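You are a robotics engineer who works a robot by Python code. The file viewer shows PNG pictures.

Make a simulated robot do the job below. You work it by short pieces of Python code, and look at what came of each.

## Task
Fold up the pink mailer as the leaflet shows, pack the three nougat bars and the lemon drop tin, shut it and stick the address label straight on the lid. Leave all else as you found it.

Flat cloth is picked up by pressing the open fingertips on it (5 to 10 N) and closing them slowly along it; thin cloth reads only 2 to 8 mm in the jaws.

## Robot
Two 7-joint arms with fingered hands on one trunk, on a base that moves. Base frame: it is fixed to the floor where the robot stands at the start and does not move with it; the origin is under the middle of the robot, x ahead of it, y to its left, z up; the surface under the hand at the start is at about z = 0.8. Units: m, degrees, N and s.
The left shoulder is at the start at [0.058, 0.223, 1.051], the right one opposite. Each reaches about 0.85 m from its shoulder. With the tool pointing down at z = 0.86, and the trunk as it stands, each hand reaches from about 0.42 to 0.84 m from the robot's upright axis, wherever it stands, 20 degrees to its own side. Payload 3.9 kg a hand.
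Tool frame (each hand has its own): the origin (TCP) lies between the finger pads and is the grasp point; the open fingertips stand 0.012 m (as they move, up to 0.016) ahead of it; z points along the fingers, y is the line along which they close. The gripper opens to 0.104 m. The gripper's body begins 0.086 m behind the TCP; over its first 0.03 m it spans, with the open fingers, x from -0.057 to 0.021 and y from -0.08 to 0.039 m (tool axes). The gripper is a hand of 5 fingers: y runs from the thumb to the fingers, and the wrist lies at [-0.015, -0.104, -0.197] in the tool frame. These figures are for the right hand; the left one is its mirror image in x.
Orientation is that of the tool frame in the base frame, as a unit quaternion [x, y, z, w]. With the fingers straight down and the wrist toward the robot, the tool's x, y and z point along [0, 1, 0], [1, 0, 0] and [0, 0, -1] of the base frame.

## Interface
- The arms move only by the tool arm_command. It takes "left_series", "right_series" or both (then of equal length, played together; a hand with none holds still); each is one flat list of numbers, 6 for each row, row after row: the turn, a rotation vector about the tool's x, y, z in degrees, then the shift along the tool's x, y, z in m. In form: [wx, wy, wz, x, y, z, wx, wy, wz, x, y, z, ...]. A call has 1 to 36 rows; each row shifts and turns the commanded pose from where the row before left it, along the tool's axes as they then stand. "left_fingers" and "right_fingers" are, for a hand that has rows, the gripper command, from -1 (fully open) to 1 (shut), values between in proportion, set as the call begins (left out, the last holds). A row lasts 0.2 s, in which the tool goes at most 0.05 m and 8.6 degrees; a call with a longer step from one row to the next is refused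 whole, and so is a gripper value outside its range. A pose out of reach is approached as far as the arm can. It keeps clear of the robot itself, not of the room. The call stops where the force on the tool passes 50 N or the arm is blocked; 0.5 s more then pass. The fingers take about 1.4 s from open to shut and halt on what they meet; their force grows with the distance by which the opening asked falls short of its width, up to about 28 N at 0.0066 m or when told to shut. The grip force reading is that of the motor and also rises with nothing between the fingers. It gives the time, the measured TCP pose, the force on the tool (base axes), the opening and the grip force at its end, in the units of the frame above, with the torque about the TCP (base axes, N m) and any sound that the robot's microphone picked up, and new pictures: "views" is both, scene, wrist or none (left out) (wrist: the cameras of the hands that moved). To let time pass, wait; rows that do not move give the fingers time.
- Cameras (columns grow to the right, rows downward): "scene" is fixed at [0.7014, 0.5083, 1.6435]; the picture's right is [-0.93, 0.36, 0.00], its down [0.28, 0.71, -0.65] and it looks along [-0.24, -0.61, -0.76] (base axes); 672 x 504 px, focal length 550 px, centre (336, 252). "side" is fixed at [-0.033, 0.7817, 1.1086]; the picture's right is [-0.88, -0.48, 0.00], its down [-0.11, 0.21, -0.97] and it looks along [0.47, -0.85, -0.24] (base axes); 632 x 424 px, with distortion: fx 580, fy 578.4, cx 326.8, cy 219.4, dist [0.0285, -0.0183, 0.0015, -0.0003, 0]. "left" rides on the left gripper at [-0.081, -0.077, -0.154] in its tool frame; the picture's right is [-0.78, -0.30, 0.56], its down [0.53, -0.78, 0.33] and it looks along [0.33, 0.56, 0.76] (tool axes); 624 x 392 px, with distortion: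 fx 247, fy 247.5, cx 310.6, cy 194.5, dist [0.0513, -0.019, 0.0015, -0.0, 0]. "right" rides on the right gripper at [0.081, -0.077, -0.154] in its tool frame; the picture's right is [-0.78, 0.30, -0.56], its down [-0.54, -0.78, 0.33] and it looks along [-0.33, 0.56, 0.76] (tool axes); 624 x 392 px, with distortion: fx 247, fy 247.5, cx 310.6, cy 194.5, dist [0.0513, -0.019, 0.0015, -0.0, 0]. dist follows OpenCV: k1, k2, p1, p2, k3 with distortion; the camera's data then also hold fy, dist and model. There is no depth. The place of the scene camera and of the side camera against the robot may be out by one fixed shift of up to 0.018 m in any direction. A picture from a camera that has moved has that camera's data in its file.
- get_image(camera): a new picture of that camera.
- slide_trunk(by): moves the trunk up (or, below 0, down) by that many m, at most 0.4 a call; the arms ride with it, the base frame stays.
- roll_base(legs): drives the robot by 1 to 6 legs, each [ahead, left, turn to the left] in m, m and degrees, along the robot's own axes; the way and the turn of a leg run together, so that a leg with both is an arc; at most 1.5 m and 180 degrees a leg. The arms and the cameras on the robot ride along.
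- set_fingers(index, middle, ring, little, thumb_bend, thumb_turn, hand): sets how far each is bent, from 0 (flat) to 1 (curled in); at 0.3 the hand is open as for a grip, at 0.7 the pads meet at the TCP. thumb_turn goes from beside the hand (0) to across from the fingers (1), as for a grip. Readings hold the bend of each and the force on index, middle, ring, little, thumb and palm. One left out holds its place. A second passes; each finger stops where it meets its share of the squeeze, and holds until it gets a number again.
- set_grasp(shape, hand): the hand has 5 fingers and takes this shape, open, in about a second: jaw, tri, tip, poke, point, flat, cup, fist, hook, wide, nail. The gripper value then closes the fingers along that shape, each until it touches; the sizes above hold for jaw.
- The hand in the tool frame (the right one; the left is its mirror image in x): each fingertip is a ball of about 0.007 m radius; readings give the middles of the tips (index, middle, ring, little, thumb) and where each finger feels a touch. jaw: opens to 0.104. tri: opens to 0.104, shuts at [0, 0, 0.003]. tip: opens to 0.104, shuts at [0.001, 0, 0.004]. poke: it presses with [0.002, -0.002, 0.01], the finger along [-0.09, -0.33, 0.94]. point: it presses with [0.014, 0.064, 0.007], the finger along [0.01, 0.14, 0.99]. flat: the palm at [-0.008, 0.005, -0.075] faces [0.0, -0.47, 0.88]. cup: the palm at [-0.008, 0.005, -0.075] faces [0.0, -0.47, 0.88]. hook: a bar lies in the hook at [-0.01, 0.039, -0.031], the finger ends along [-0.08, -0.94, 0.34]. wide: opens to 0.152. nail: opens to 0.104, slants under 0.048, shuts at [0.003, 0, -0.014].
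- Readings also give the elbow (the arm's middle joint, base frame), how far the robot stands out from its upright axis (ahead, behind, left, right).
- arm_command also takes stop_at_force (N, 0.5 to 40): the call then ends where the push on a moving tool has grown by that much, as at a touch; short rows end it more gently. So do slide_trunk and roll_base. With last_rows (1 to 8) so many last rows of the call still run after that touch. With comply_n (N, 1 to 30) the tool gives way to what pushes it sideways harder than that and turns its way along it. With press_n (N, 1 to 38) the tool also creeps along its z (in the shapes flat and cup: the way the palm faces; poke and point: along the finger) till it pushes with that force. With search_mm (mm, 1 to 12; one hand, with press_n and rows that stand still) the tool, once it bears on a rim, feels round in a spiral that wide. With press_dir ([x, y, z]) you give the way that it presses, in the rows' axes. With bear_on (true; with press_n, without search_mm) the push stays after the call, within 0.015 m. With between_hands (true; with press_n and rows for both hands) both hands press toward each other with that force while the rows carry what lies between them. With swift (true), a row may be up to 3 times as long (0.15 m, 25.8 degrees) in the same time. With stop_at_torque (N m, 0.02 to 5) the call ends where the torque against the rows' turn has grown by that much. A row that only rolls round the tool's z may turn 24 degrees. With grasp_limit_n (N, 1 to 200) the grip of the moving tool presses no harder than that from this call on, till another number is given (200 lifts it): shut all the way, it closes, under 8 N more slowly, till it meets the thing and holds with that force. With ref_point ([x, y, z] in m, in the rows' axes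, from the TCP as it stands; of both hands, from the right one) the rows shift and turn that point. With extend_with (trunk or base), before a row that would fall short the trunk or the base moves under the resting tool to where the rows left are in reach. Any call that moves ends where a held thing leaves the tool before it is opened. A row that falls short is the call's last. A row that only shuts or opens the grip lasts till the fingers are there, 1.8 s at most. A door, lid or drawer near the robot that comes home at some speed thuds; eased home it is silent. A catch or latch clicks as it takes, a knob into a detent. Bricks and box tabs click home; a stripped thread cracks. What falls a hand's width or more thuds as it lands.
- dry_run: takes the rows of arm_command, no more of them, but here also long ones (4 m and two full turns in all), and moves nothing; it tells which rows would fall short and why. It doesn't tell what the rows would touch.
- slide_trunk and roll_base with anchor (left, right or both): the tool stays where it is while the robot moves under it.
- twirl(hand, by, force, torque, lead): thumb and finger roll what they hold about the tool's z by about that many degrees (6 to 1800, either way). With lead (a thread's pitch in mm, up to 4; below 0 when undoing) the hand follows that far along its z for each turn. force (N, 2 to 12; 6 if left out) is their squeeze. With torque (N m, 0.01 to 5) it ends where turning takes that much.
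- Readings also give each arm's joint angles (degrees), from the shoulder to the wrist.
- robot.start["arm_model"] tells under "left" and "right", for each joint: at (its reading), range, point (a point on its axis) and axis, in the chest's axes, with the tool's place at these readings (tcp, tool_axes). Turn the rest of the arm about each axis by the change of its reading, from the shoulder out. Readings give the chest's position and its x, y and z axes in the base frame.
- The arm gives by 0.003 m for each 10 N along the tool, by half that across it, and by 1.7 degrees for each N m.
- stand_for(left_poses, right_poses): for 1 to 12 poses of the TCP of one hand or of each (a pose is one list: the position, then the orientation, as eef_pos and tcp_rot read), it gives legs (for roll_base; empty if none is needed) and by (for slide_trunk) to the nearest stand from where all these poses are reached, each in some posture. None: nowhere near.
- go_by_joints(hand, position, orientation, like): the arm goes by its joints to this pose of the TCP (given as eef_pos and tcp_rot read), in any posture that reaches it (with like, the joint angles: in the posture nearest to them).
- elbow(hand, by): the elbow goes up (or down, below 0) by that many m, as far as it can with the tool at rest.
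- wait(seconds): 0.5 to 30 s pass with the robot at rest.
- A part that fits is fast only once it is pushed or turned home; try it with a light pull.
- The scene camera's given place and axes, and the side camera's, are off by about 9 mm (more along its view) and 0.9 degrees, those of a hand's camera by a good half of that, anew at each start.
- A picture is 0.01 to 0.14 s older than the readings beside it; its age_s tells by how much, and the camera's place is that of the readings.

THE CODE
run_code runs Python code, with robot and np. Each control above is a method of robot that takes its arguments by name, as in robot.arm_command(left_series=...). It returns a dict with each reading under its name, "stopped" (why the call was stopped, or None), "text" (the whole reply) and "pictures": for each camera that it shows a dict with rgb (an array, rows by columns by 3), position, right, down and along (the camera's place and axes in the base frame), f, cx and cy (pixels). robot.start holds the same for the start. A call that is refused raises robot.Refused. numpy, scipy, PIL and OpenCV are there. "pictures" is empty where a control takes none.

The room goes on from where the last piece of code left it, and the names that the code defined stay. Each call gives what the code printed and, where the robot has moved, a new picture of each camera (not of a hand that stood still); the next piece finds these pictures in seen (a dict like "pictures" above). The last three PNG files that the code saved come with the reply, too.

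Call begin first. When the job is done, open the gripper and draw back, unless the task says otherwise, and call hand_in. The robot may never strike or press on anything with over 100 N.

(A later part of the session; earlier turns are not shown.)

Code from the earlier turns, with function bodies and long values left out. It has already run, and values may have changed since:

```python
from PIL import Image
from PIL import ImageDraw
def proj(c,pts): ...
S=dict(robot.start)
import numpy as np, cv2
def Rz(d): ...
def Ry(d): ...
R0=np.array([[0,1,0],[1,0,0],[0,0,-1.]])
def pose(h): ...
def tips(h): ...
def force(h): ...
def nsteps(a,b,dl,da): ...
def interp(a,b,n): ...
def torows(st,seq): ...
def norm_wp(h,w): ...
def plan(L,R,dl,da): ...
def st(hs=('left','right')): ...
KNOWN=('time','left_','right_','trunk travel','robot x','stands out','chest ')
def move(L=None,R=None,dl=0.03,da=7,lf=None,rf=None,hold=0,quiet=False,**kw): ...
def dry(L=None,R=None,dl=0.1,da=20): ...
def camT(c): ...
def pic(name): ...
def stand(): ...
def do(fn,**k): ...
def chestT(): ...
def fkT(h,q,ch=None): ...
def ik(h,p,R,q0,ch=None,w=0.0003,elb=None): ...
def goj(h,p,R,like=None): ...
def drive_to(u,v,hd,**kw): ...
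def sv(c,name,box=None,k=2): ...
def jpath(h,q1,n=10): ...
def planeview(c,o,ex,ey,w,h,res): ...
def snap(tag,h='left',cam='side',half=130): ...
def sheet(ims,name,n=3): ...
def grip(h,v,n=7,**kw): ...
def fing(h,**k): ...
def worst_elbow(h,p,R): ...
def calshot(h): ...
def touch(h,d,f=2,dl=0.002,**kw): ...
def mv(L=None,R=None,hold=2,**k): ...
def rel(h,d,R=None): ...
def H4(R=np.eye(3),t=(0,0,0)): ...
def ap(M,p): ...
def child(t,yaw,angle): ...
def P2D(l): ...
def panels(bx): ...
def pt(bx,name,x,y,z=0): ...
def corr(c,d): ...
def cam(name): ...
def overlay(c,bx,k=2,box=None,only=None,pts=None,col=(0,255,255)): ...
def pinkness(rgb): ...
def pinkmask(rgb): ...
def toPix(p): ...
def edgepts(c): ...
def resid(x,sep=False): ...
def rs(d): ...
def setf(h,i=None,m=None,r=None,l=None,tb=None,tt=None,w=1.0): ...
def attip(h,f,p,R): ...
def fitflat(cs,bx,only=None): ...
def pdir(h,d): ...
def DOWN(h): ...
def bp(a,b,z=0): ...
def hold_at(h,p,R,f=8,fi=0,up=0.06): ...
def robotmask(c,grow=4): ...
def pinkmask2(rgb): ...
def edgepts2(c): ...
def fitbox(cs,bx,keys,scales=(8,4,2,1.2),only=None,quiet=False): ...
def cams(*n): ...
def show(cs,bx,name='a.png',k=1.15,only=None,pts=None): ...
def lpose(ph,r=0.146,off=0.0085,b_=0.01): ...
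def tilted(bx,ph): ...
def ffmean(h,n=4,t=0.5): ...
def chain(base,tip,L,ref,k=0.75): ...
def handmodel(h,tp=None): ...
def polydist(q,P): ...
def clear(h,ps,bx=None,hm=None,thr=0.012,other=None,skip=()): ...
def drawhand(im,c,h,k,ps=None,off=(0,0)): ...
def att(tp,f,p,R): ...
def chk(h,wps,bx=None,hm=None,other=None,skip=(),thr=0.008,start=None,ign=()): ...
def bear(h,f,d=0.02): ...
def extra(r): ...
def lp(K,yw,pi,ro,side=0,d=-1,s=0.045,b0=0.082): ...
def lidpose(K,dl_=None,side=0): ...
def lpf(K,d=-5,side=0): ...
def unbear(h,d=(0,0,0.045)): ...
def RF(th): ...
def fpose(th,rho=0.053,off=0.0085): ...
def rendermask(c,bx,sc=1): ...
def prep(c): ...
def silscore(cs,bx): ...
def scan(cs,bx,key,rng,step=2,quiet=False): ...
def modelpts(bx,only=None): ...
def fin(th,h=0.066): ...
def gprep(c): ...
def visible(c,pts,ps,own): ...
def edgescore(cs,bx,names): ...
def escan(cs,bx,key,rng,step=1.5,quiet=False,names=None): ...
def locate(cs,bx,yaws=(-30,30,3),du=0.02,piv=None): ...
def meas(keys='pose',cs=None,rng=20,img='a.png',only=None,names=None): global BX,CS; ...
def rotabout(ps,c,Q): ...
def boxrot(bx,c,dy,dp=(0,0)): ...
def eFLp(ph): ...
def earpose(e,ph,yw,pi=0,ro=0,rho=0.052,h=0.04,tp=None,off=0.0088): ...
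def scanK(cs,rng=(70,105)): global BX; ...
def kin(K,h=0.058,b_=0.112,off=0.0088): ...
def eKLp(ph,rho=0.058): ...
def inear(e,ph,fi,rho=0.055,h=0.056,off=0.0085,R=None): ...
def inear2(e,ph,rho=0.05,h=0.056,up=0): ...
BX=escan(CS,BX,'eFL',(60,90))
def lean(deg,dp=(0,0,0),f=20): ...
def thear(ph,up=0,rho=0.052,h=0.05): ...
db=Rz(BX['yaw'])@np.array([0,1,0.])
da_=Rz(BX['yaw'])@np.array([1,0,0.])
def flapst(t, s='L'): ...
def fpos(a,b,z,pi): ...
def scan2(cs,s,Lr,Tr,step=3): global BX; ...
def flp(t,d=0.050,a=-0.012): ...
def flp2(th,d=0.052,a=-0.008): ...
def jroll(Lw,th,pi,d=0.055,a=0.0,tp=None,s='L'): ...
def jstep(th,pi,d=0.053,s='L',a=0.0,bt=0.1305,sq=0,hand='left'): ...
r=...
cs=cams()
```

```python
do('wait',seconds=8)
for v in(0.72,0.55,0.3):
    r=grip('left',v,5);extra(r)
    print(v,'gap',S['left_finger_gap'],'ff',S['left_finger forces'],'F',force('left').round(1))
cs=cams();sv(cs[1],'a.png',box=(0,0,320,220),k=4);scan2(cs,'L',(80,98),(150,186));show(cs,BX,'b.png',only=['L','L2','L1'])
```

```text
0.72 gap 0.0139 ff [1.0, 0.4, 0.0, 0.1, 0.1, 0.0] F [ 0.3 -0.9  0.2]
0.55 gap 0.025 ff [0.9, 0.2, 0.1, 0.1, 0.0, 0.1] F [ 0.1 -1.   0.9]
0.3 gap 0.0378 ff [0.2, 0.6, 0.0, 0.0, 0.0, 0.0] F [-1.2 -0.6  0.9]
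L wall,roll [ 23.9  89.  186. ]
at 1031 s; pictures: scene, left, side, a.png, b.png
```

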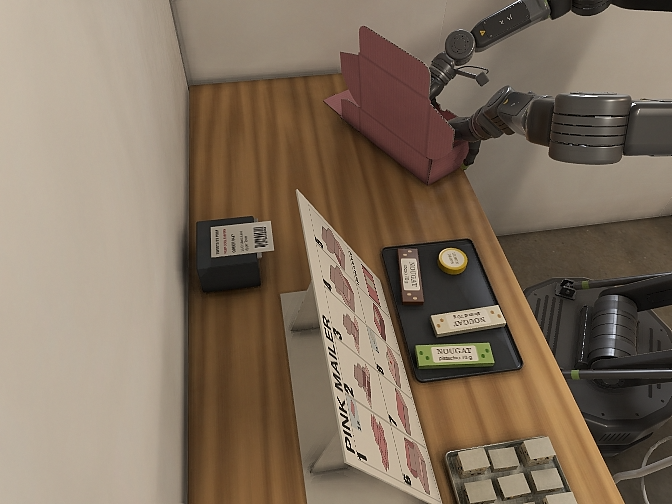

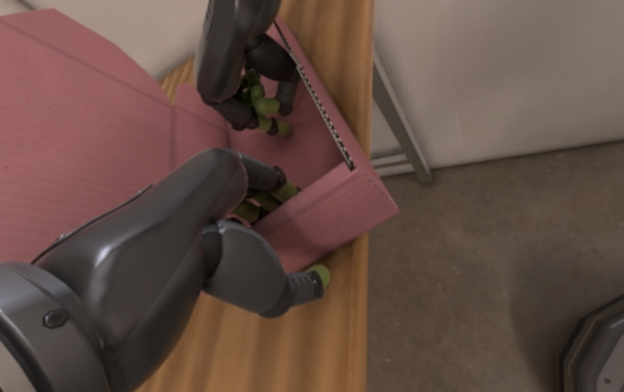

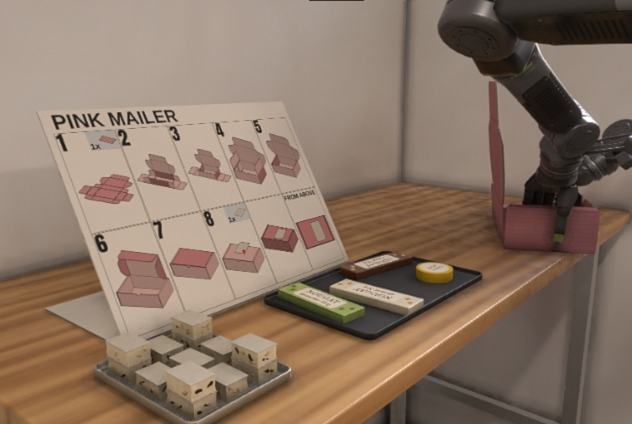

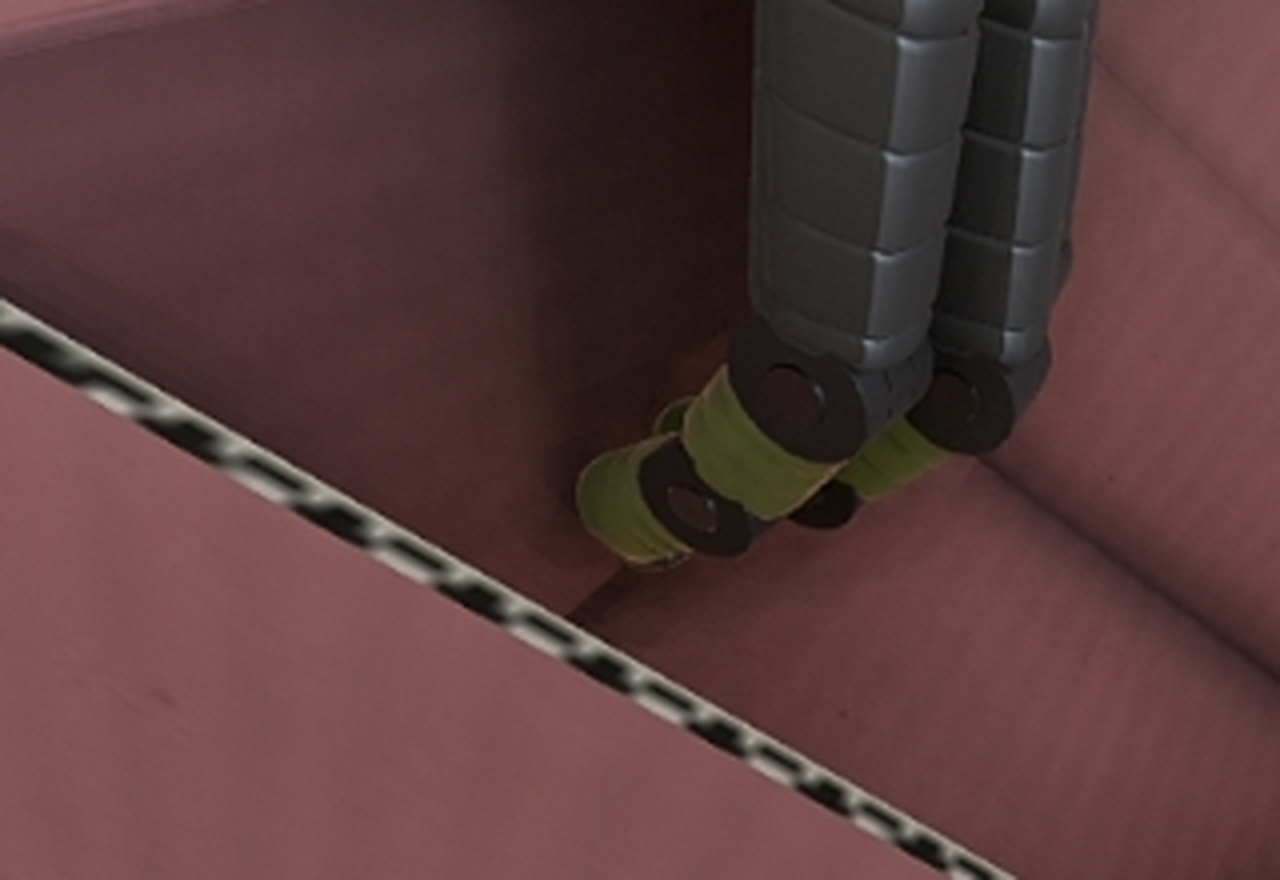

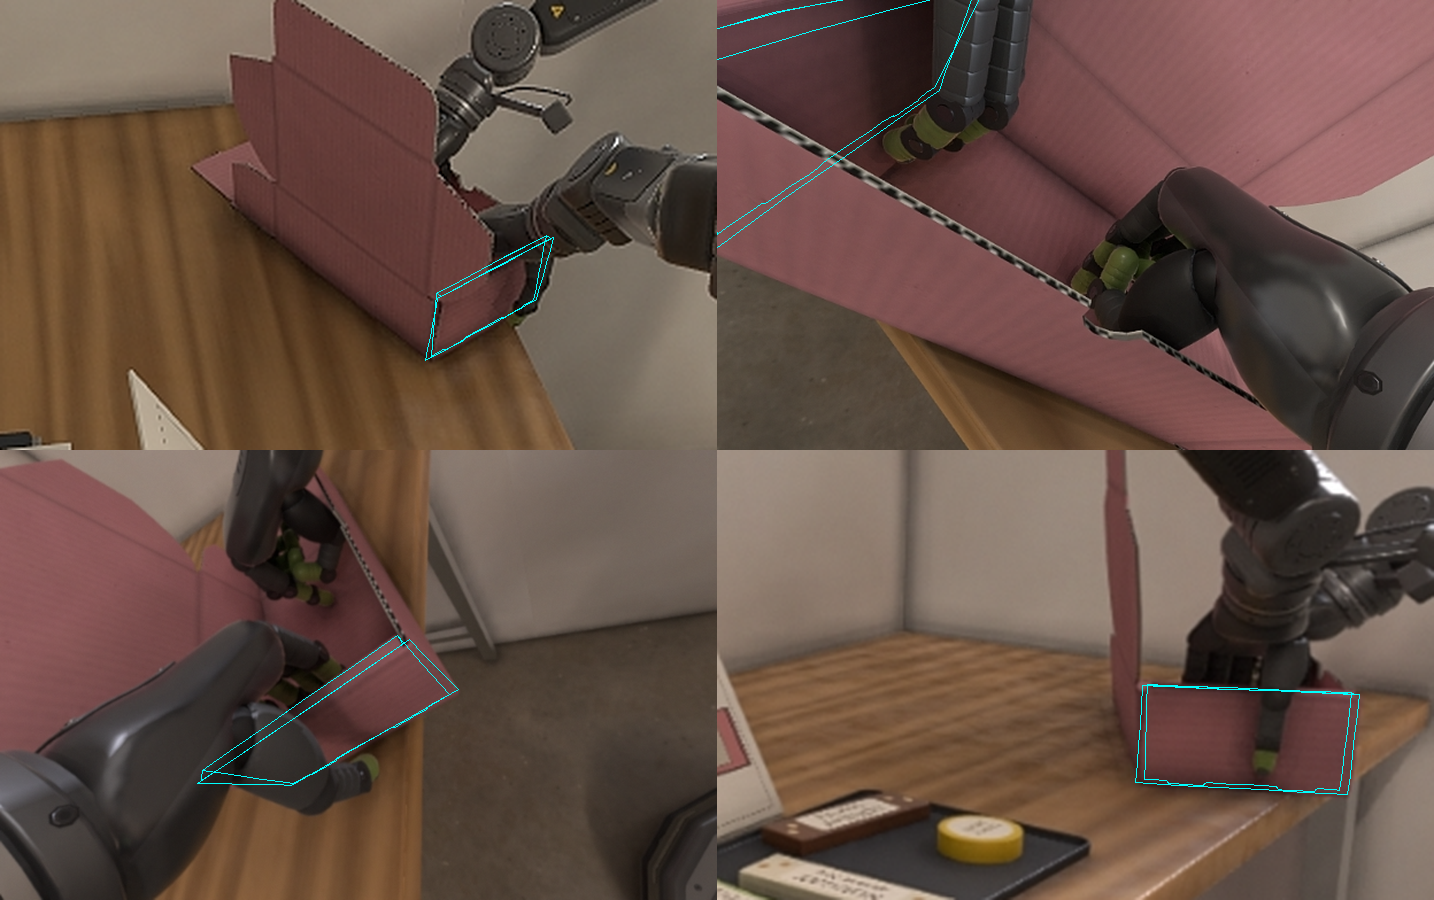

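```python
r=grip('left',1,8,grasp_limit_n=12);extra(r)
print('gap',S['left_finger_gap'],'ff',S['left_finger forces'],'F',force('left').round(1))
cs=cams()
M=panels(BX)['base'][0]
def toB(P): return (np.atleast_2d(P)-M[:3,3])@M[:3,:3]
print(toB(tips('left')).round(4))
c=cs[1]
def lines(c,segs,box,k,name=None,gain=1.0):
    im=Image.fromarray(np.clip(c['rgb']*gain,0,255).astype(np.uint8)).crop(box);im=im.resize((int(im.width*k),int(im.height*k)),Image.LANCZOS);D=ImageDraw.Draw(im)
    for (A,B_),col in segs:
        uv=(proj(c,np.linspace(A,B_,40))+.5-np.array(box[:2]))*k
        for q in uv: D.ellipse([q[0]-1,q[1]-1,q[0]+1,q[1]+1],fill=col)
    if name: im.save(name)
    return im
segs=[((bp(-0.075,0.113,z),bp(0.075,0.113,z)),col) for z,col in((0.00125,'cyan'),(0.006,'yellow'),(0.0805,'cyan'),(0.085,'yellow'))]
lines(c,segs,(0,0,260,170),5.5,'a.png',1.8)
ims=[overlay(cs[2],None,k=7,box=(300,130,410,230)),overlay(cs[0],None,k=9,box=(405,125,490,200))]
sheet(ims,'b.png',2)
```

```text
gap 0.0167 ff [0.7, 0.1, 0.5, 0.0, 8.6, 0.0] F [-2.8  6.2  0.3]
[[-0.0177  0.1058  0.0269]
 [-0.0007  0.1056  0.0252]
 [ 0.016   0.109   0.0282]
 [ 0.0301  0.1032  0.041 ]
 [-0.012   0.1296  0.0262]]
at 1035 s; pictures: scene, left, side, a.png, b.png
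```

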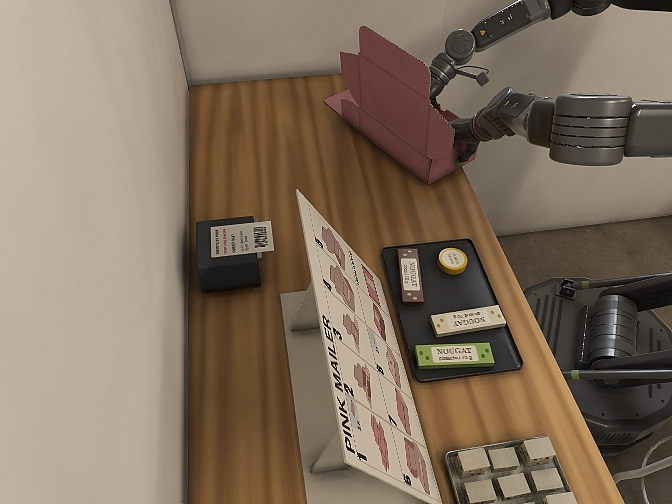

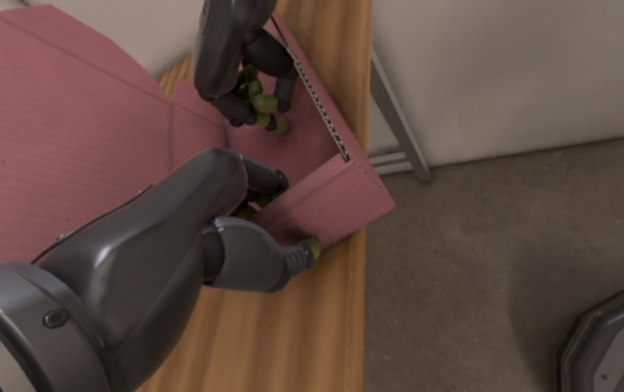

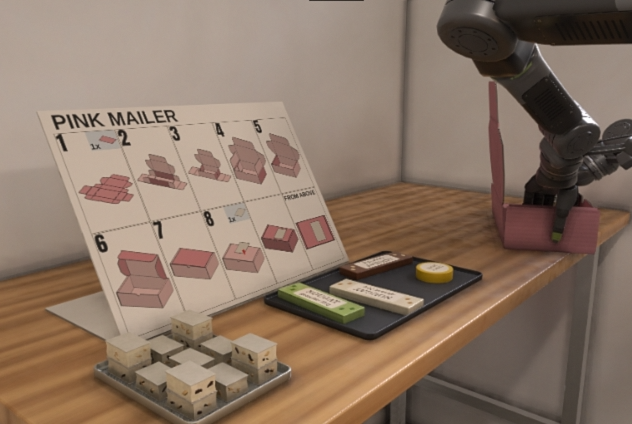

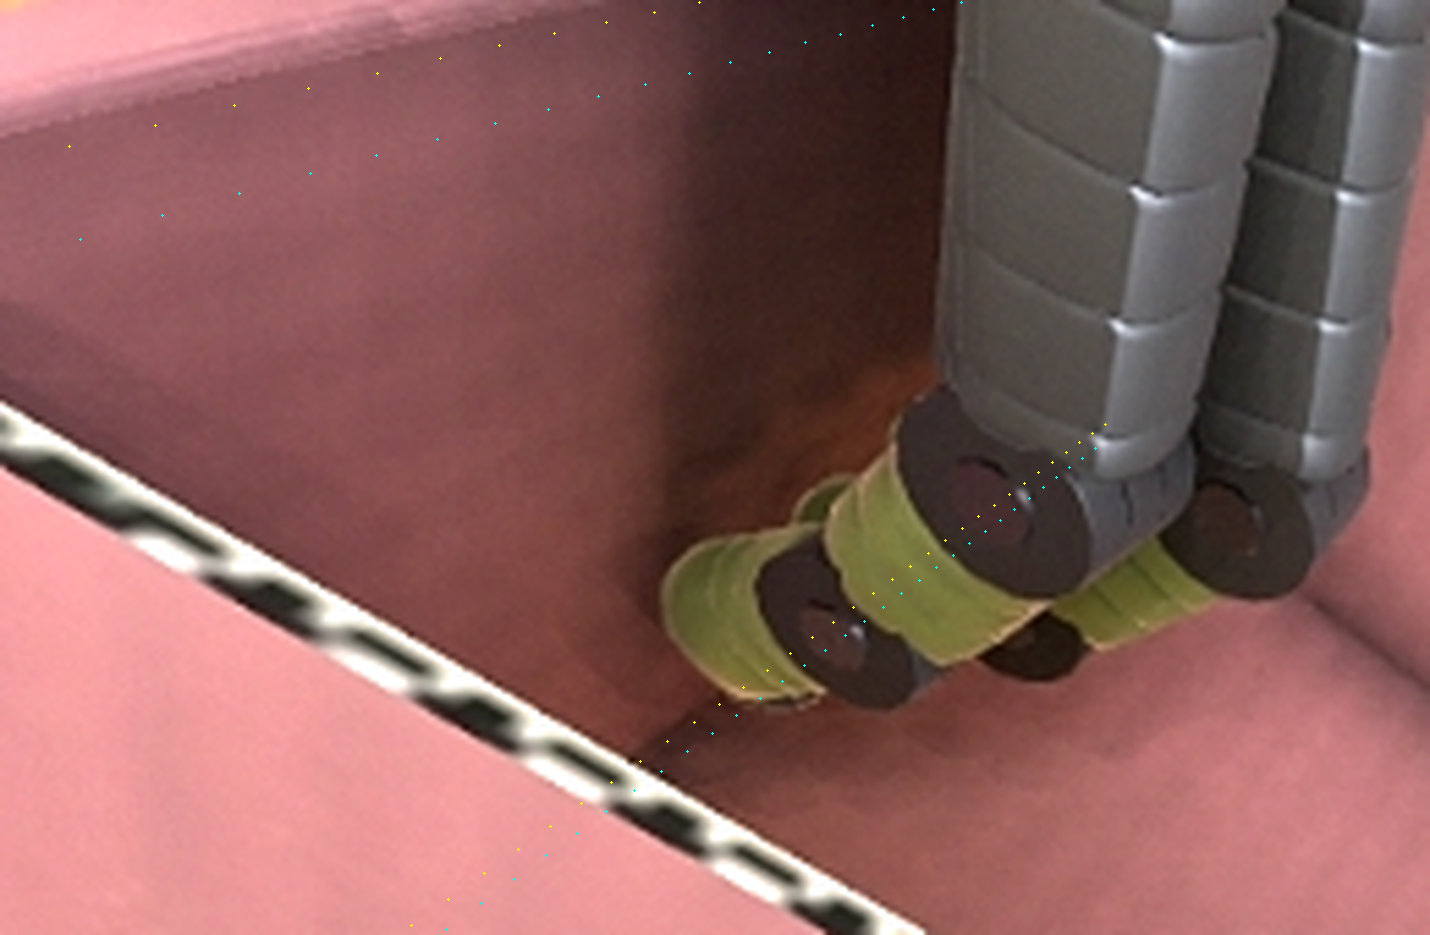

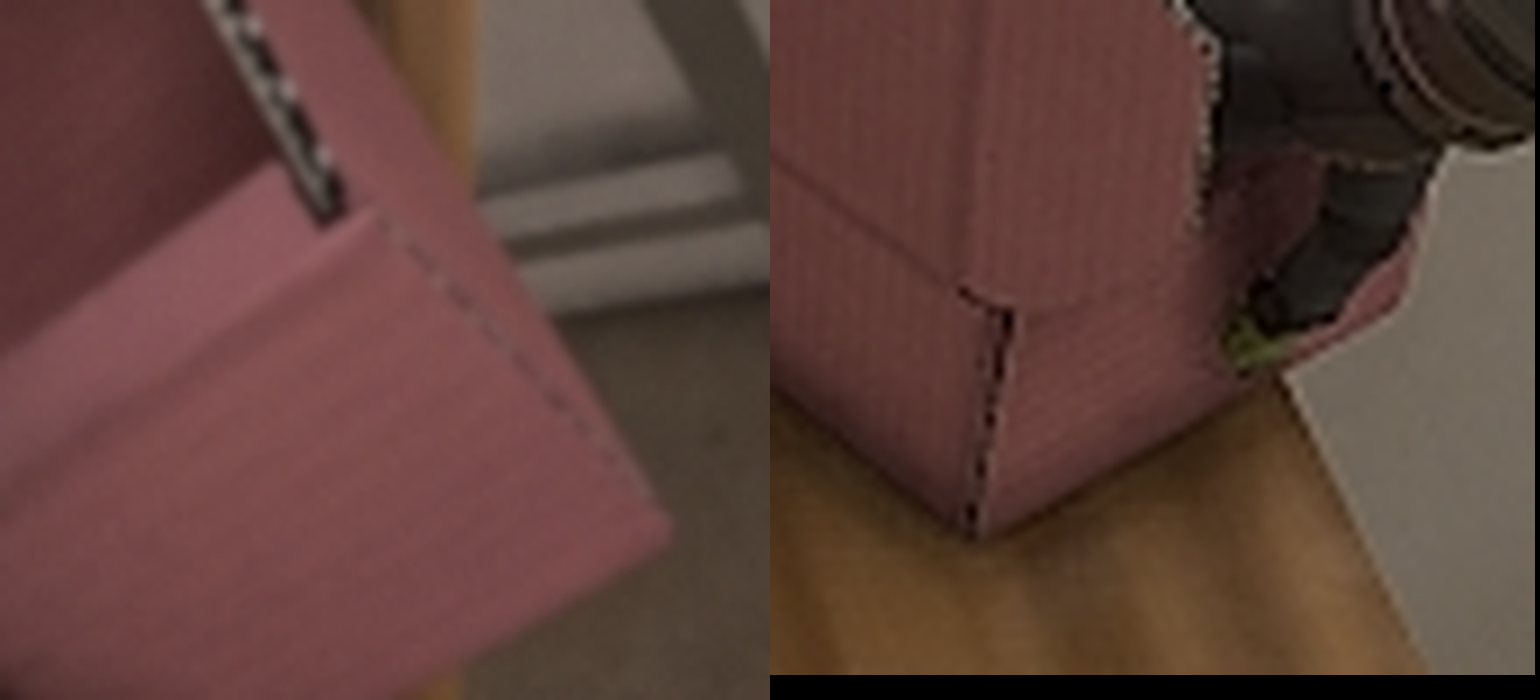

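```python
b_=fitbox(cs,dict(BX,L=90,L1=90,L2=88,K=86,lid=-1,F=90),['u','v','yaw','K','lid','F','L'])
def bq(a,b,z): return pt(b_,'base',a,b,z)
segs=[((bq(-0.075,0.113,z),bq(0.075,0.113,z)),col) for z,col in((0.0818,'cyan'),(0.086,'yellow'))]+[((bq(-0.079,0.1218,z),bq(0.079,0.1218,z)),col) for z,col in((0.0805,'white'),(0,'white'))]+[((bq(-0.0775,0.0,0.079),bq(-0.0775,0.1185,0.079)),'lime')]
lines(cs[3],segs,(495,190,615,262),11.5,'a.png',1.5)
lines(cs[2],segs,(270,130,410,230),9.5,'b.png',1.5)
```

```text
fit {'u': 0.2226, 'v': -0.3771, 'yaw': 27.6, 'K': 86.2, 'lid': -3.1, 'F': 91.4, 'L': 94.1} inl [296, 873, 672, 267] / [466, 1186, 901, 873] med 0.47
at 1035 s; pictures: a.png, b.png
```

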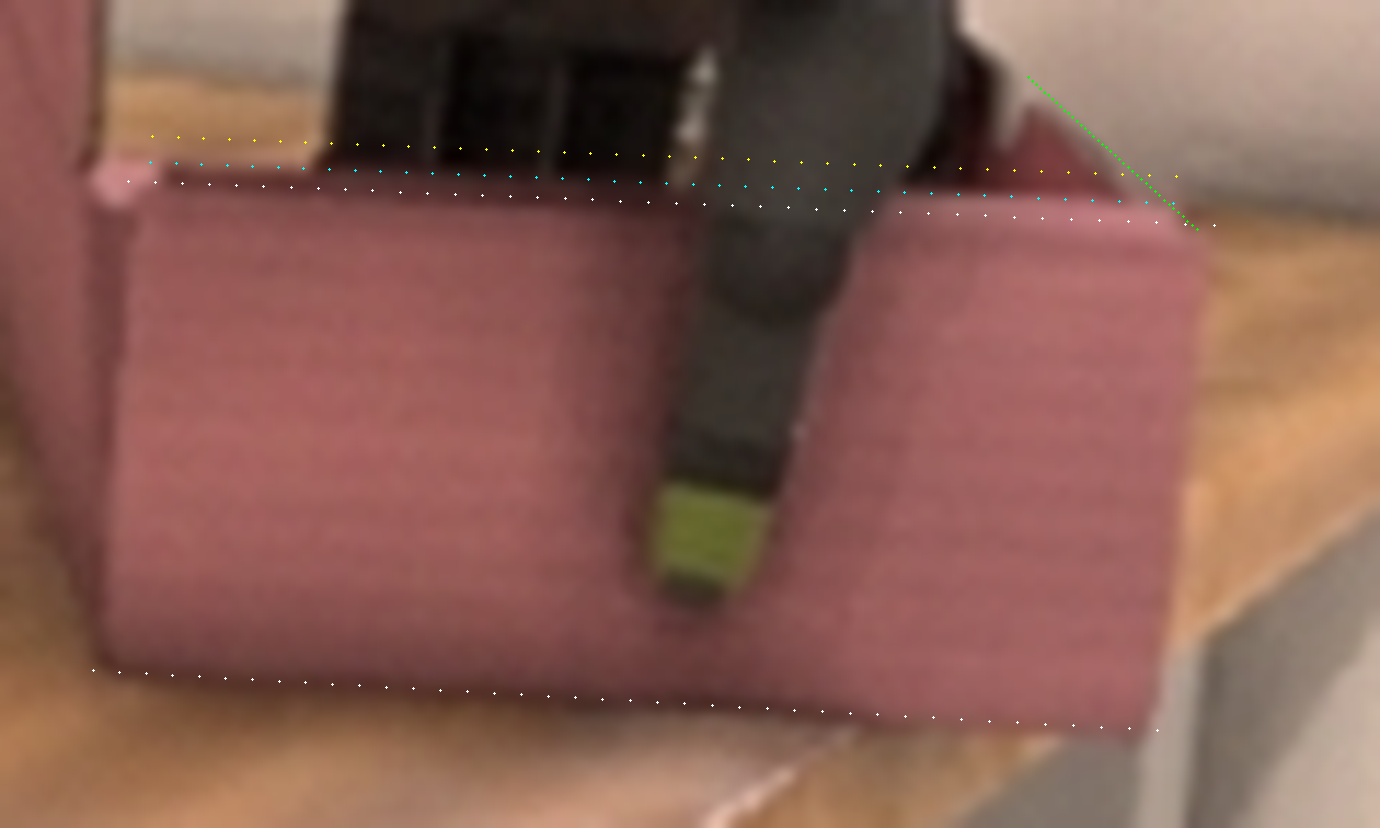

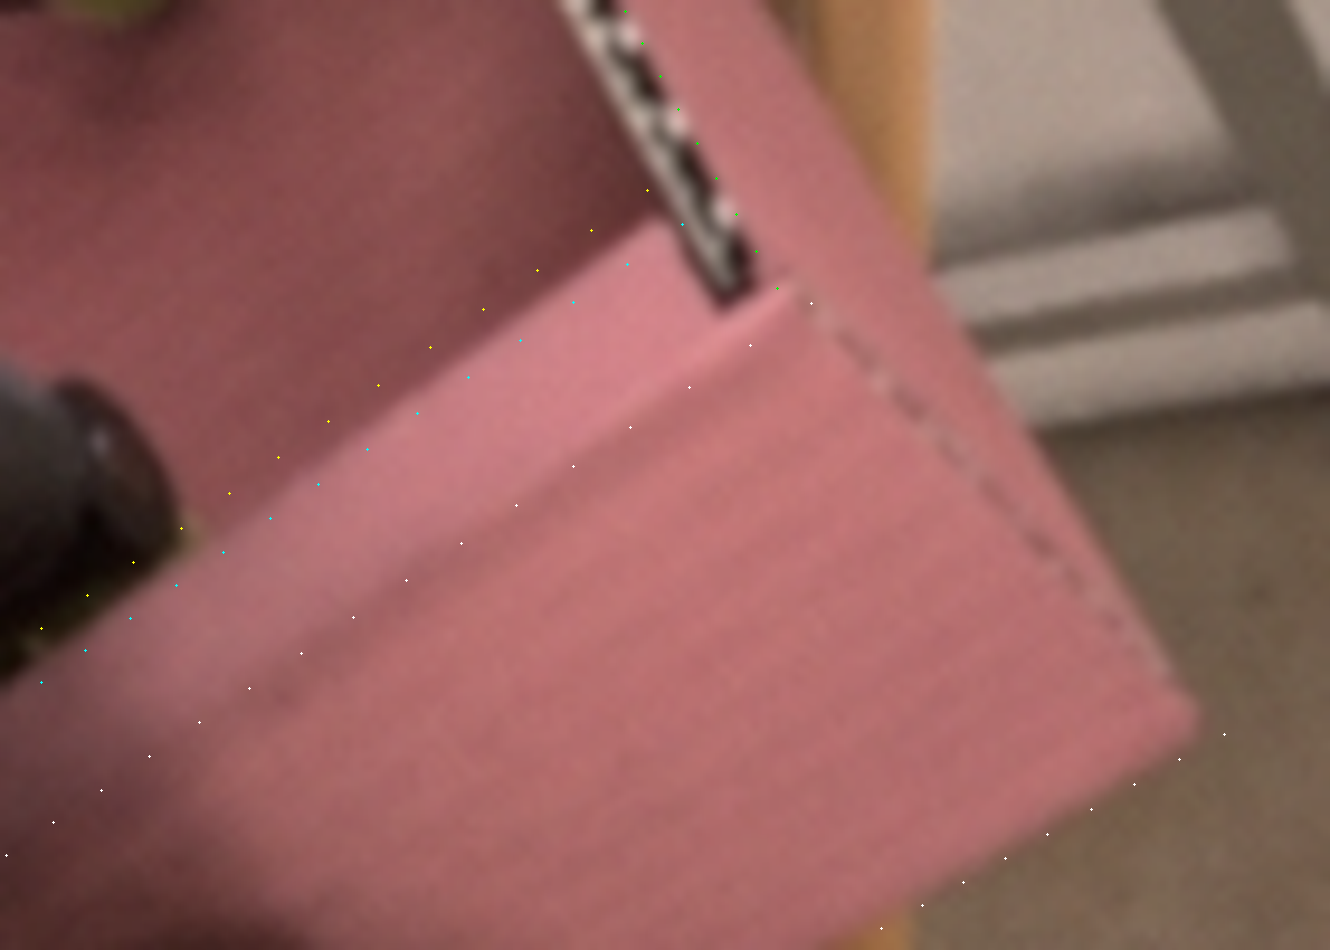

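```python
def FB(h): return (force(h)@Rz(BX['yaw'])).round(1)
def rep(h='left'):
    t=S[h+'_touch'];print('gap',S[h+'_finger_gap'],'ff',S[h+'_finger forces'],'Fbox',FB(h),'tipsB',toB(tips(h))[[0,1,4]].round(4).tolist(),'touch',t)
mv(L=rel('left',db*0.003+[0,0,-0.011]),dl=0.003,lf=0.66,hold=3,quiet=True);rep()
r=grip('left',1,8,grasp_limit_n=200);extra(r);rep()
for d in(0.002,0.002,-0.003,-0.003):
    mv(L=rel('left',db*d),dl=0.001,hold=3,quiet=True);rep()
```

```text
gap 0.014 ff [1.6, 0.6, 0.0, 0.0, 2.8, 0.0] Fbox [-0.   1.6  1.3] tipsB [[-0.0177, 0.1104, 0.0175], [-0.0006, 0.1094, 0.0183], [-0.0125, 0.1313, 0.019]] touch [[-0.006, 0.0092, 0.0033], [0.0112, 0.0097, 0.0018], None, None, [0.0004, -0.0002, 0.0019]]
gap 0.0108 ff [12.2, 5.8, 4.0, 0.2, 24.5, 0.0] Fbox [-0.5  1.8  1.3] tipsB [[-0.0182, 0.1123, 0.0174], [-0.0011, 0.1103, 0.0173], [-0.0123, 0.129, 0.0194]] touch [[-0.0074, 0.0094, 0.0031], [0.0112, 0.0099, 0.0027], [0.0269, 0.0106, 0.0004], None, [-0.0006, 0.0013, 0.0022]]
gap 0.011 ff [13.0, 6.5, 5.0, 0.8, 22.5, 0.0] Fbox [-0.6 -2.4 -0.9] tipsB [[-0.0173, 0.1098, 0.0163], [0.0, 0.1095, 0.0165], [-0.0104, 0.1282, 0.0179]] touch [[-0.0061, 0.0114, 0.0038], [0.0119, 0.01, 0.0022], [0.0265, 0.0094, 0.0004], [0.0428, 0.01, -0.0118], [-0.0005, 0.0009, 0.0011]]
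gap 0.0111 ff [13.1, 7.1, 5.0, 2.2, 20.4, 0.0] Fbox [-0.8 -7.1  0. ] tipsB [[-0.0175, 0.1114, 0.0184], [-0.0025, 0.1106, 0.0178], [-0.0125, 0.1298, 0.0195]] touch [[-0.0048, 0.0109, 0.003], [0.0112, 0.0107, 0.0029], [0.0272, 0.0113, 0.0003], [0.0428, 0.0112, -0.0126], [-0.0007, 0.0023, 0.0022]]
gap 0.0111 ff [12.0, 6.2, 4.3, 1.1, 22.9, 0.1] Fbox [-0.9 -1.4  1.6] tipsB [[-0.0176, 0.111, 0.0182], [-0.0023, 0.1107, 0.0174], [-0.0127, 0.1294, 0.0193]] touch [[-0.0051, 0.0106, 0.0035], [0.0113, 0.0112, 0.004], [0.0283, 0.0102, -0.0005], [0.0438, 0.0102, -0.0118], [0.0003, 0.0013, 0.0001]]
gap 0.0099 ff [10.8, 5.2, 3.0, 1.4, 24.9, 0.0] Fbox [-2.6  5.   2.2] tipsB [[-0.0179, 0.1105, 0.0168], [-0.0023, 0.1099, 0.0171], [-0.0136, 0.1279, 0.0178]] touch [[-0.0057, 0.0102, 0.003], [0.0115, 0.0089, 0.0035], [0.0272, 0.0091, -0.0008], [0.045, 0.0092, -0.0131], [0.0009, -0.0003, 0.0019]]
at 1044 s; pictures: scene, left, side
```

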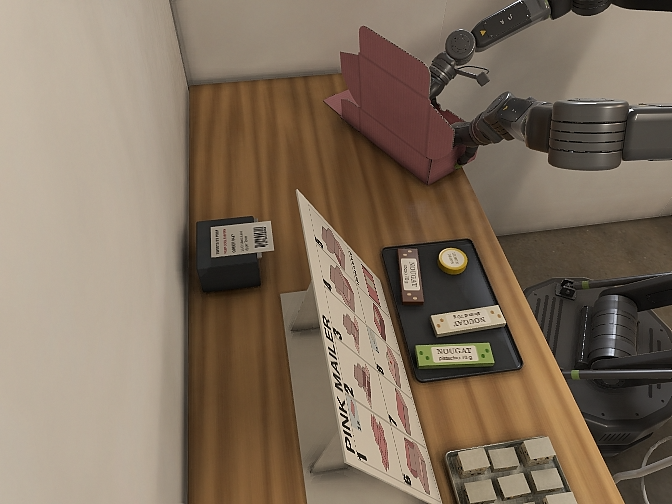

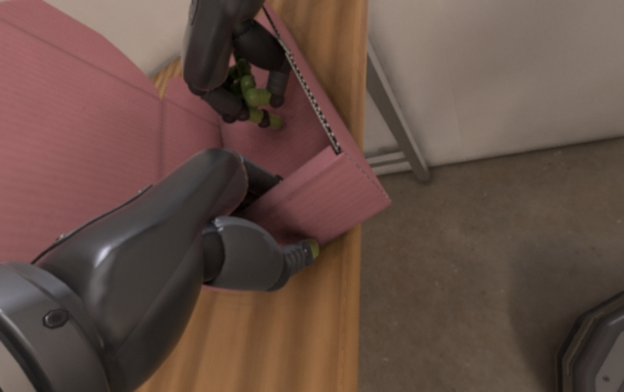

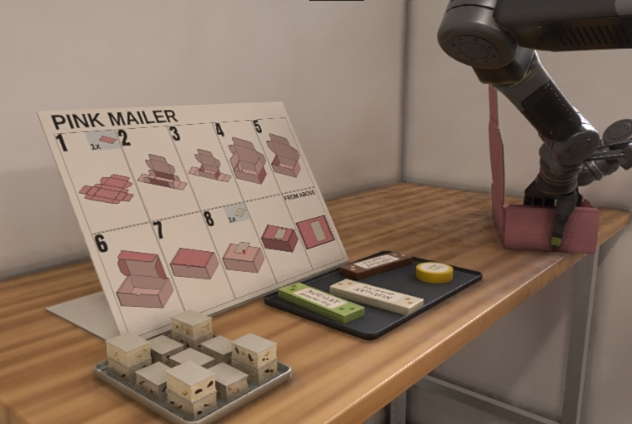

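```python
BX.update(u=0.2230,v=-0.3775,yaw=27.5,L=90,L1=90,L2=90,K=86,lid=-2,F=91)
w=rel('left',da_*0.02+db*0.002+[0,0,0.010]);print(clear('left',w,BX,other=pose('right'),skip=('L','L2','eFL','eKL')))
grip('left',0.62,4)
mv(L=w,dl=0.004,hold=2,quiet=True)
r=grip('left',1,7,grasp_limit_n=14);extra(r);rep()
w=[rel('right',da_*0.008+[0,0,0.05]),rel('right',da_*0.008+[0,0,0.115])]
mv(R=w[0],dl=0.012,quiet=True);mv(R=(w[1][0],Rz(10)@R0),quiet=True)
rep()
c0=pose('left')[0]
ws=[];bs=[]
for t in(0.33,0.66,1):
    p,Q=rotabout(pose('left'),c0,Rz(-17*t));d=np.array([0.075,0.02,0])*t;ws.append((p+d,Q));bs.append(boxrot(BX,c0,-17*t,d))
chk('left',ws,None,other=pose('right'))
for b_ in bs: print(round(b_['u'],3),round(b_['v'],3),clear('right',pose('right'),b_,thr=0.02), pt(b_,'R2',0.079,0.075).round(3),pt(b_,'R2',0.079,-0.075).round(3))
cs=cams();show(cs,BX,only=['base'])
```

```text
[(7, 'littleP', 'L1'), (8, 'indexP', 'L1'), (9, 'ringP', 'L1'), (11, 'middleP', 'L1')]
gap 0.0084 ff [4.5, 3.7, 2.2, 1.9, 10.5, 0.0] Fbox [ 0.8 -2.   0.3] tipsB [[0.0037, 0.1101, 0.0276], [0.0208, 0.1102, 0.0261], [0.0105, 0.1298, 0.0281]] touch [[-0.0058, 0.009, 0.0032], [0.0113, 0.0081, 0.0042], [0.0282, 0.008, -0.0003], [0.043, 0.0084, -0.0119], [-0.0005, -0.0011, 0.0013]]
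gap 0.0081 ff [5.2, 3.0, 1.3, 0.7, 11.0, 0.0] Fbox [0.1 0.4 0.6] tipsB [[0.0047, 0.1094, 0.0273], [0.0218, 0.1099, 0.0253], [0.0114, 0.1291, 0.0278]] touch [[-0.0063, 0.0084, 0.0031], [0.01, 0.0085, 0.0046], [0.0273, 0.0076, -0.0007], [0.0424, 0.0061, -0.0127], [0.0012, -0.0006, 0.0016]]
chk left ok
0.236 -0.375 [] [ 0.413 -0.613  0.802] [ 0.274 -0.669  0.802]
0.25 -0.371 [] [ 0.402 -0.625  0.802] [ 0.258 -0.667  0.802]
0.263 -0.366 [] [ 0.389 -0.634  0.802] [ 0.241 -0.661  0.802]
at 1057 s; pictures: scene, right, left, side, a.png
```

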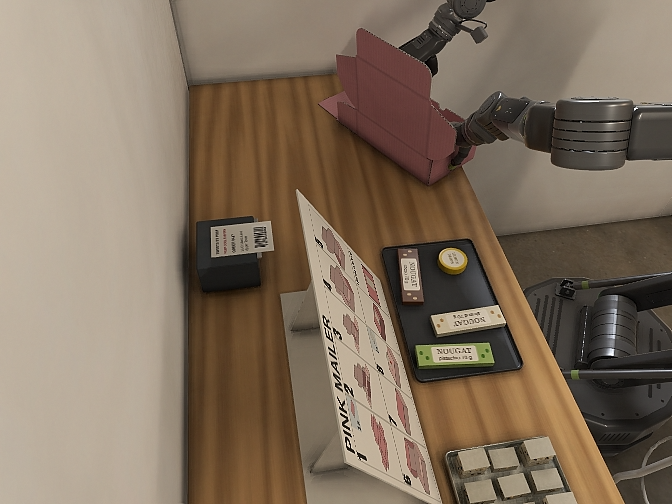

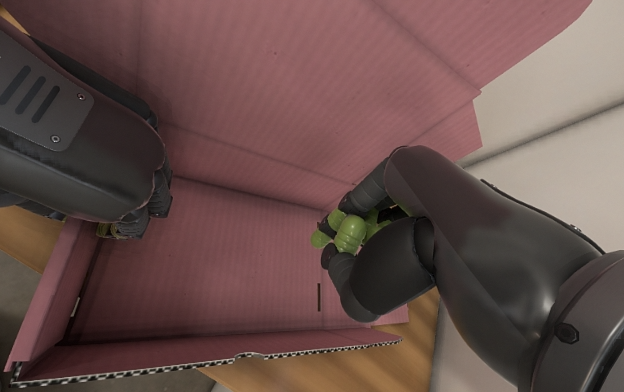

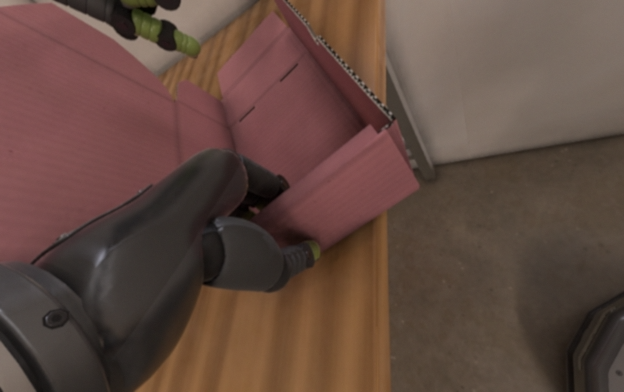

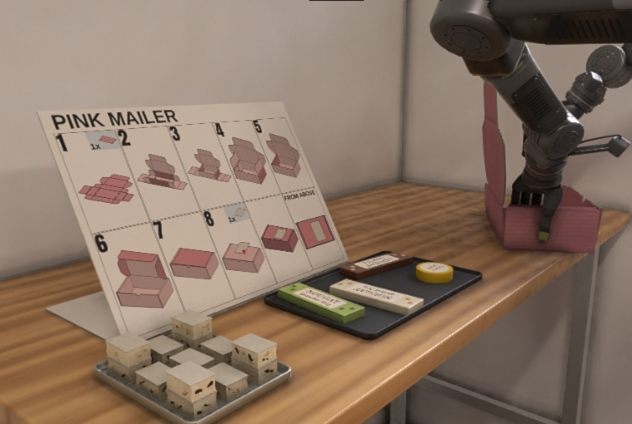

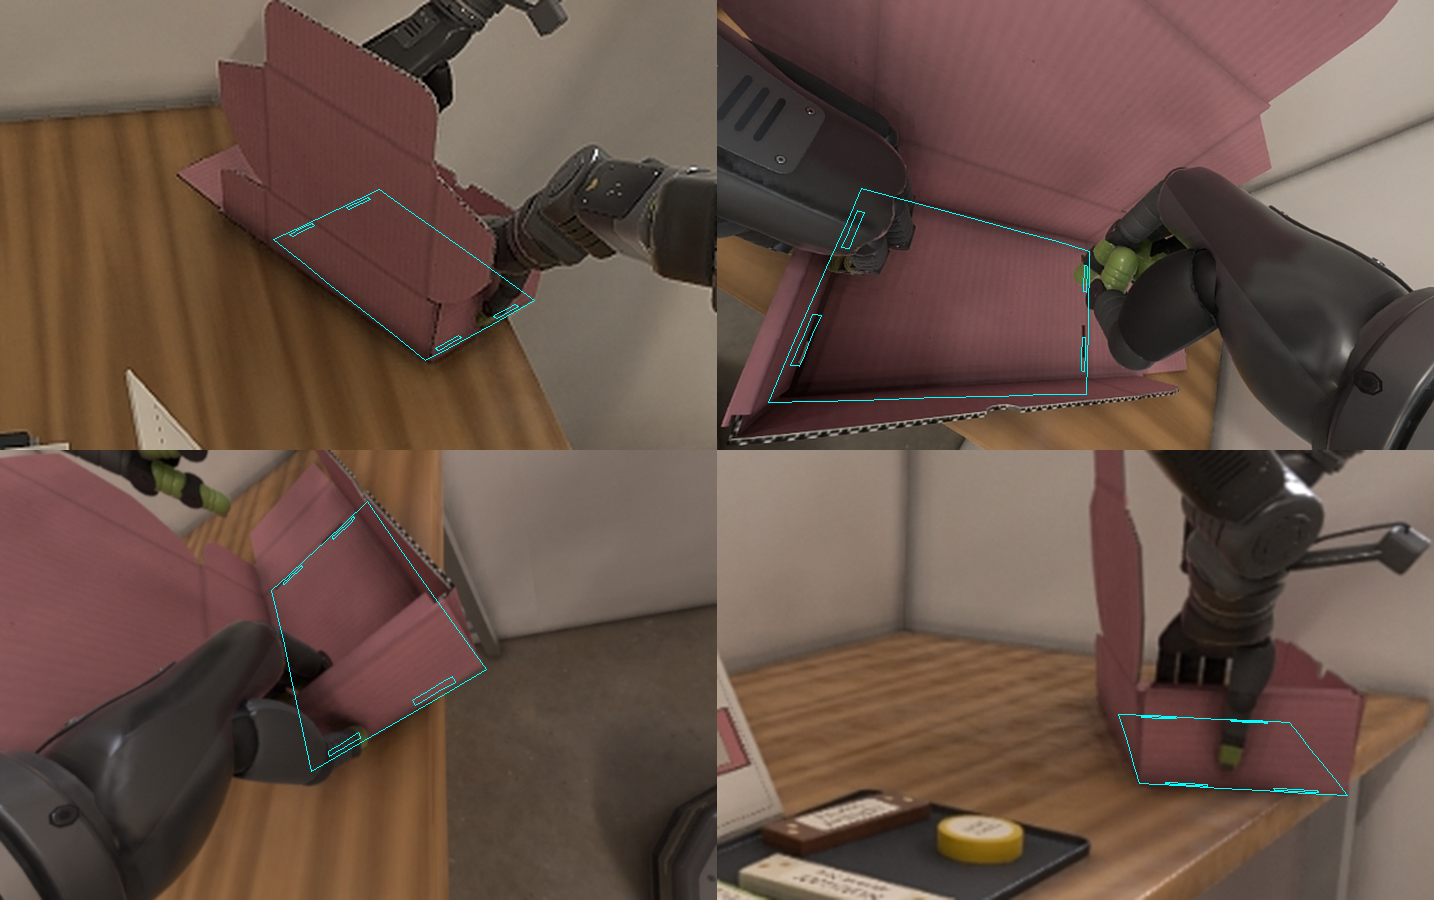

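```python
BX=fitbox(cs,dict(BX,yaw=30,F=82),['u','v','yaw','K','lid','F','L'])
c=cs[1]
ims=[lines(c,[],(0,215,130,392),5.2,gain=2.2),overlay(dict(c,rgb=np.clip(c['rgb']*2.2,0,255).astype(np.uint8)),BX,k=5.2,box=(0,215,130,392),only=['base','L2','L1','F'])]
sheet(ims,'a.png',2)
```

```text
fit {'u': 0.2287, 'v': -0.3748, 'yaw': 30.6, 'K': 86.4, 'lid': -3.5, 'F': 85.7, 'L': 88.1} inl [331, 971, 610, 297] / [503, 1076, 783, 985] med 0.48
at 1057 s; pictures: a.png
```

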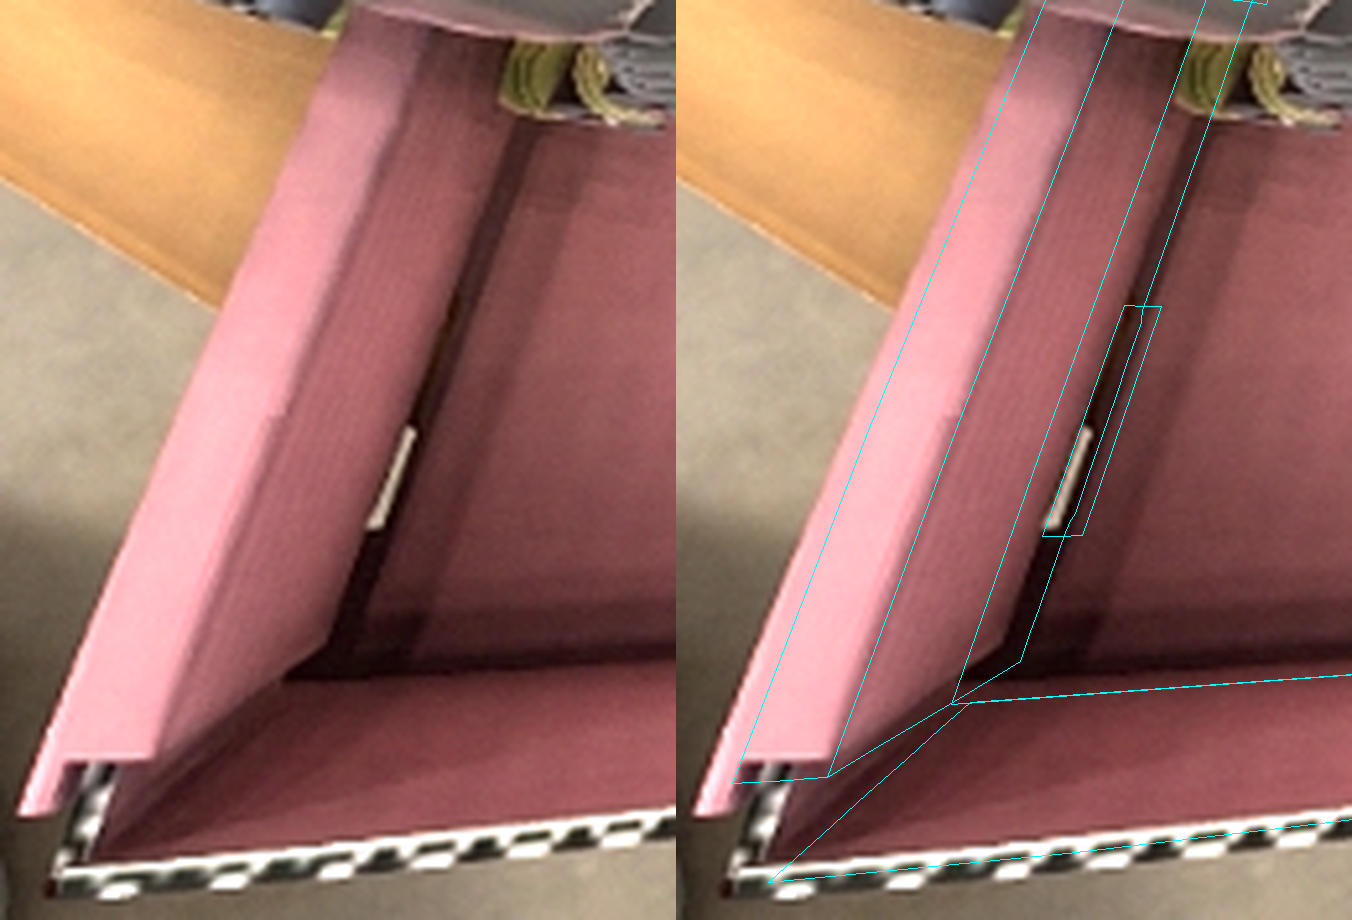

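```python
c0=pose('left')[0]
ws=[];bs=[]
for t in(0.33,0.66,1):
    p,Q=rotabout(pose('left'),c0,Rz(-20*t));d=np.array([0.07,0.03,0])*t;ws.append((p+d,Q));bs.append(boxrot(BX,c0,-20*t,d))
mv(R=rel('right',[-0.03,-0.01,0.01]),quiet=True)
for b_ in bs: print(clear('right',pose('right'),b_,thr=0.02))
mv(L=ws,da=3,dl=0.008,hold=3)
BX=bs[-1]
cs=cams();BX=locate(cs,BX,yaws=(-9,9,3),piv=pose('left')[0]);BX=fitbox(cs,BX,['u','v','yaw','K','lid','F','L']);show(cs,BX)
M=panels(BX)['base'][0];db=Rz(BX['yaw'])@np.array([0,1,0.]);da_=Rz(BX['yaw'])@np.array([1,0,0.])
rep()
for yw in(0,20,40):
  for pi in(-10,-25):
    w=attip('right',0,bp(-0.057,0.1165,0.089),Rz(BX['yaw']+yw)@Ry(pi)@R0);print(yw,pi,w[0].round(3),ik('right',*w,S['right_joint angles'])[1].round(4),clear('right',w,BX,other=pose('left'),thr=0.015))
```

```text
[]
[]
[]
L p [ 0.2444 -0.2329  0.8308] z [-0.01 -0.   -1.  ] y [ 0.13 -0.99  0.  ] F [0.4 0.2 0. ] gap 0.0074 ff [6.8, 2.6, 0.8, 0.0, 9.9, 0.0] elb [0.15 0.13 1.16] q [89, 37, -112, 80, 103, -29, -16]
  err left [-0.0031  0.0013 -0.0001] 0.5
fit {'u': 0.2628, 'v': -0.3551, 'yaw': 14.0} inl [397, 1038, 640, 265] / [574, 1085, 748, 945] med 0.45
fit {'u': 0.2639, 'v': -0.3542, 'yaw': 13.7, 'K': 85.9, 'lid': -2.3, 'F': 84.6, 'L': 89.4} inl [397, 1023, 629, 262] / [574, 1085, 748, 945] med 0.4
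gap 0.0074 ff [6.8, 2.6, 0.8, 0.0, 9.9, 0.0] Fbox [0.4 0.1 0. ] tipsB [[0.0023, 0.1094, 0.0273], [0.0194, 0.1081, 0.0253], [0.0109, 0.128, 0.0257]] touch [[-0.0064, 0.0099, 0.0022], [0.0102, 0.0083, 0.0043], [0.0269, 0.0061, 0.0003], None, [0.001, -0.0012, 0.0026]]
0 -10 [ 0.18  -0.257  0.894] 0.0 [(1, 'indexD', 'L1'), (1, 'indexD', 'L2'), (2, 'indexD', 'L'), (5, 'indexD', 'eFL'), (8, 'indexP', 'otherhand'), (8, 'middleP', 'otherhand'), (9, 'indexM', 'otherhand')]
0 -25 [ 0.179 -0.257  0.893] 0.0 [(1, 'indexD', 'L1'), (1, 'indexD', 'L2'), (2, 'indexD', 'L'), (5, 'indexD', 'eFL')]
20 -10 [ 0.181 -0.257  0.894] 0.0 [(1, 'indexD', 'L1'), (1, 'indexD', 'L2'), (2, 'indexD', 'L'), (5, 'indexD', 'eFL'), (5, 'middleP', 'otherhand'), (6, 'middleM', 'otherhand'), (10, 'indexP', 'otherhand')]
20 -25 [ 0.18  -0.258  0.893] 0.0 [(1, 'indexD', 'L1'), (1, 'indexD', 'L2'), (2, 'indexD', 'L'), (5, 'indexD', 'eFL'), (14, 'middleP', 'otherhand')]
40 -10 [ 0.182 -0.257  0.894] 0.0 [(1, 'indexD', 'L1'), (1, 'indexD', 'L2'), (2, 'indexD', 'L'), (5, 'indexD', 'eFL'), (5, 'middleP', 'otherhand'), (5, 'ringP', 'otherhand'), (6, 'middleM', 'otherhand')]
40 -25 [ 0.182 -0.258  0.893] 0.0 [(1, 'indexD', 'L1'), (1, 'indexD', 'L2'), (2, 'indexD', 'L'), (5, 'indexD', 'eFL'), (13, 'middleP', 'otherhand'), (14, 'middleM', 'otherhand'), (14, 'ringP', 'otherhand')]
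at 1062 s; pictures: scene, right, left, side, a.png
```

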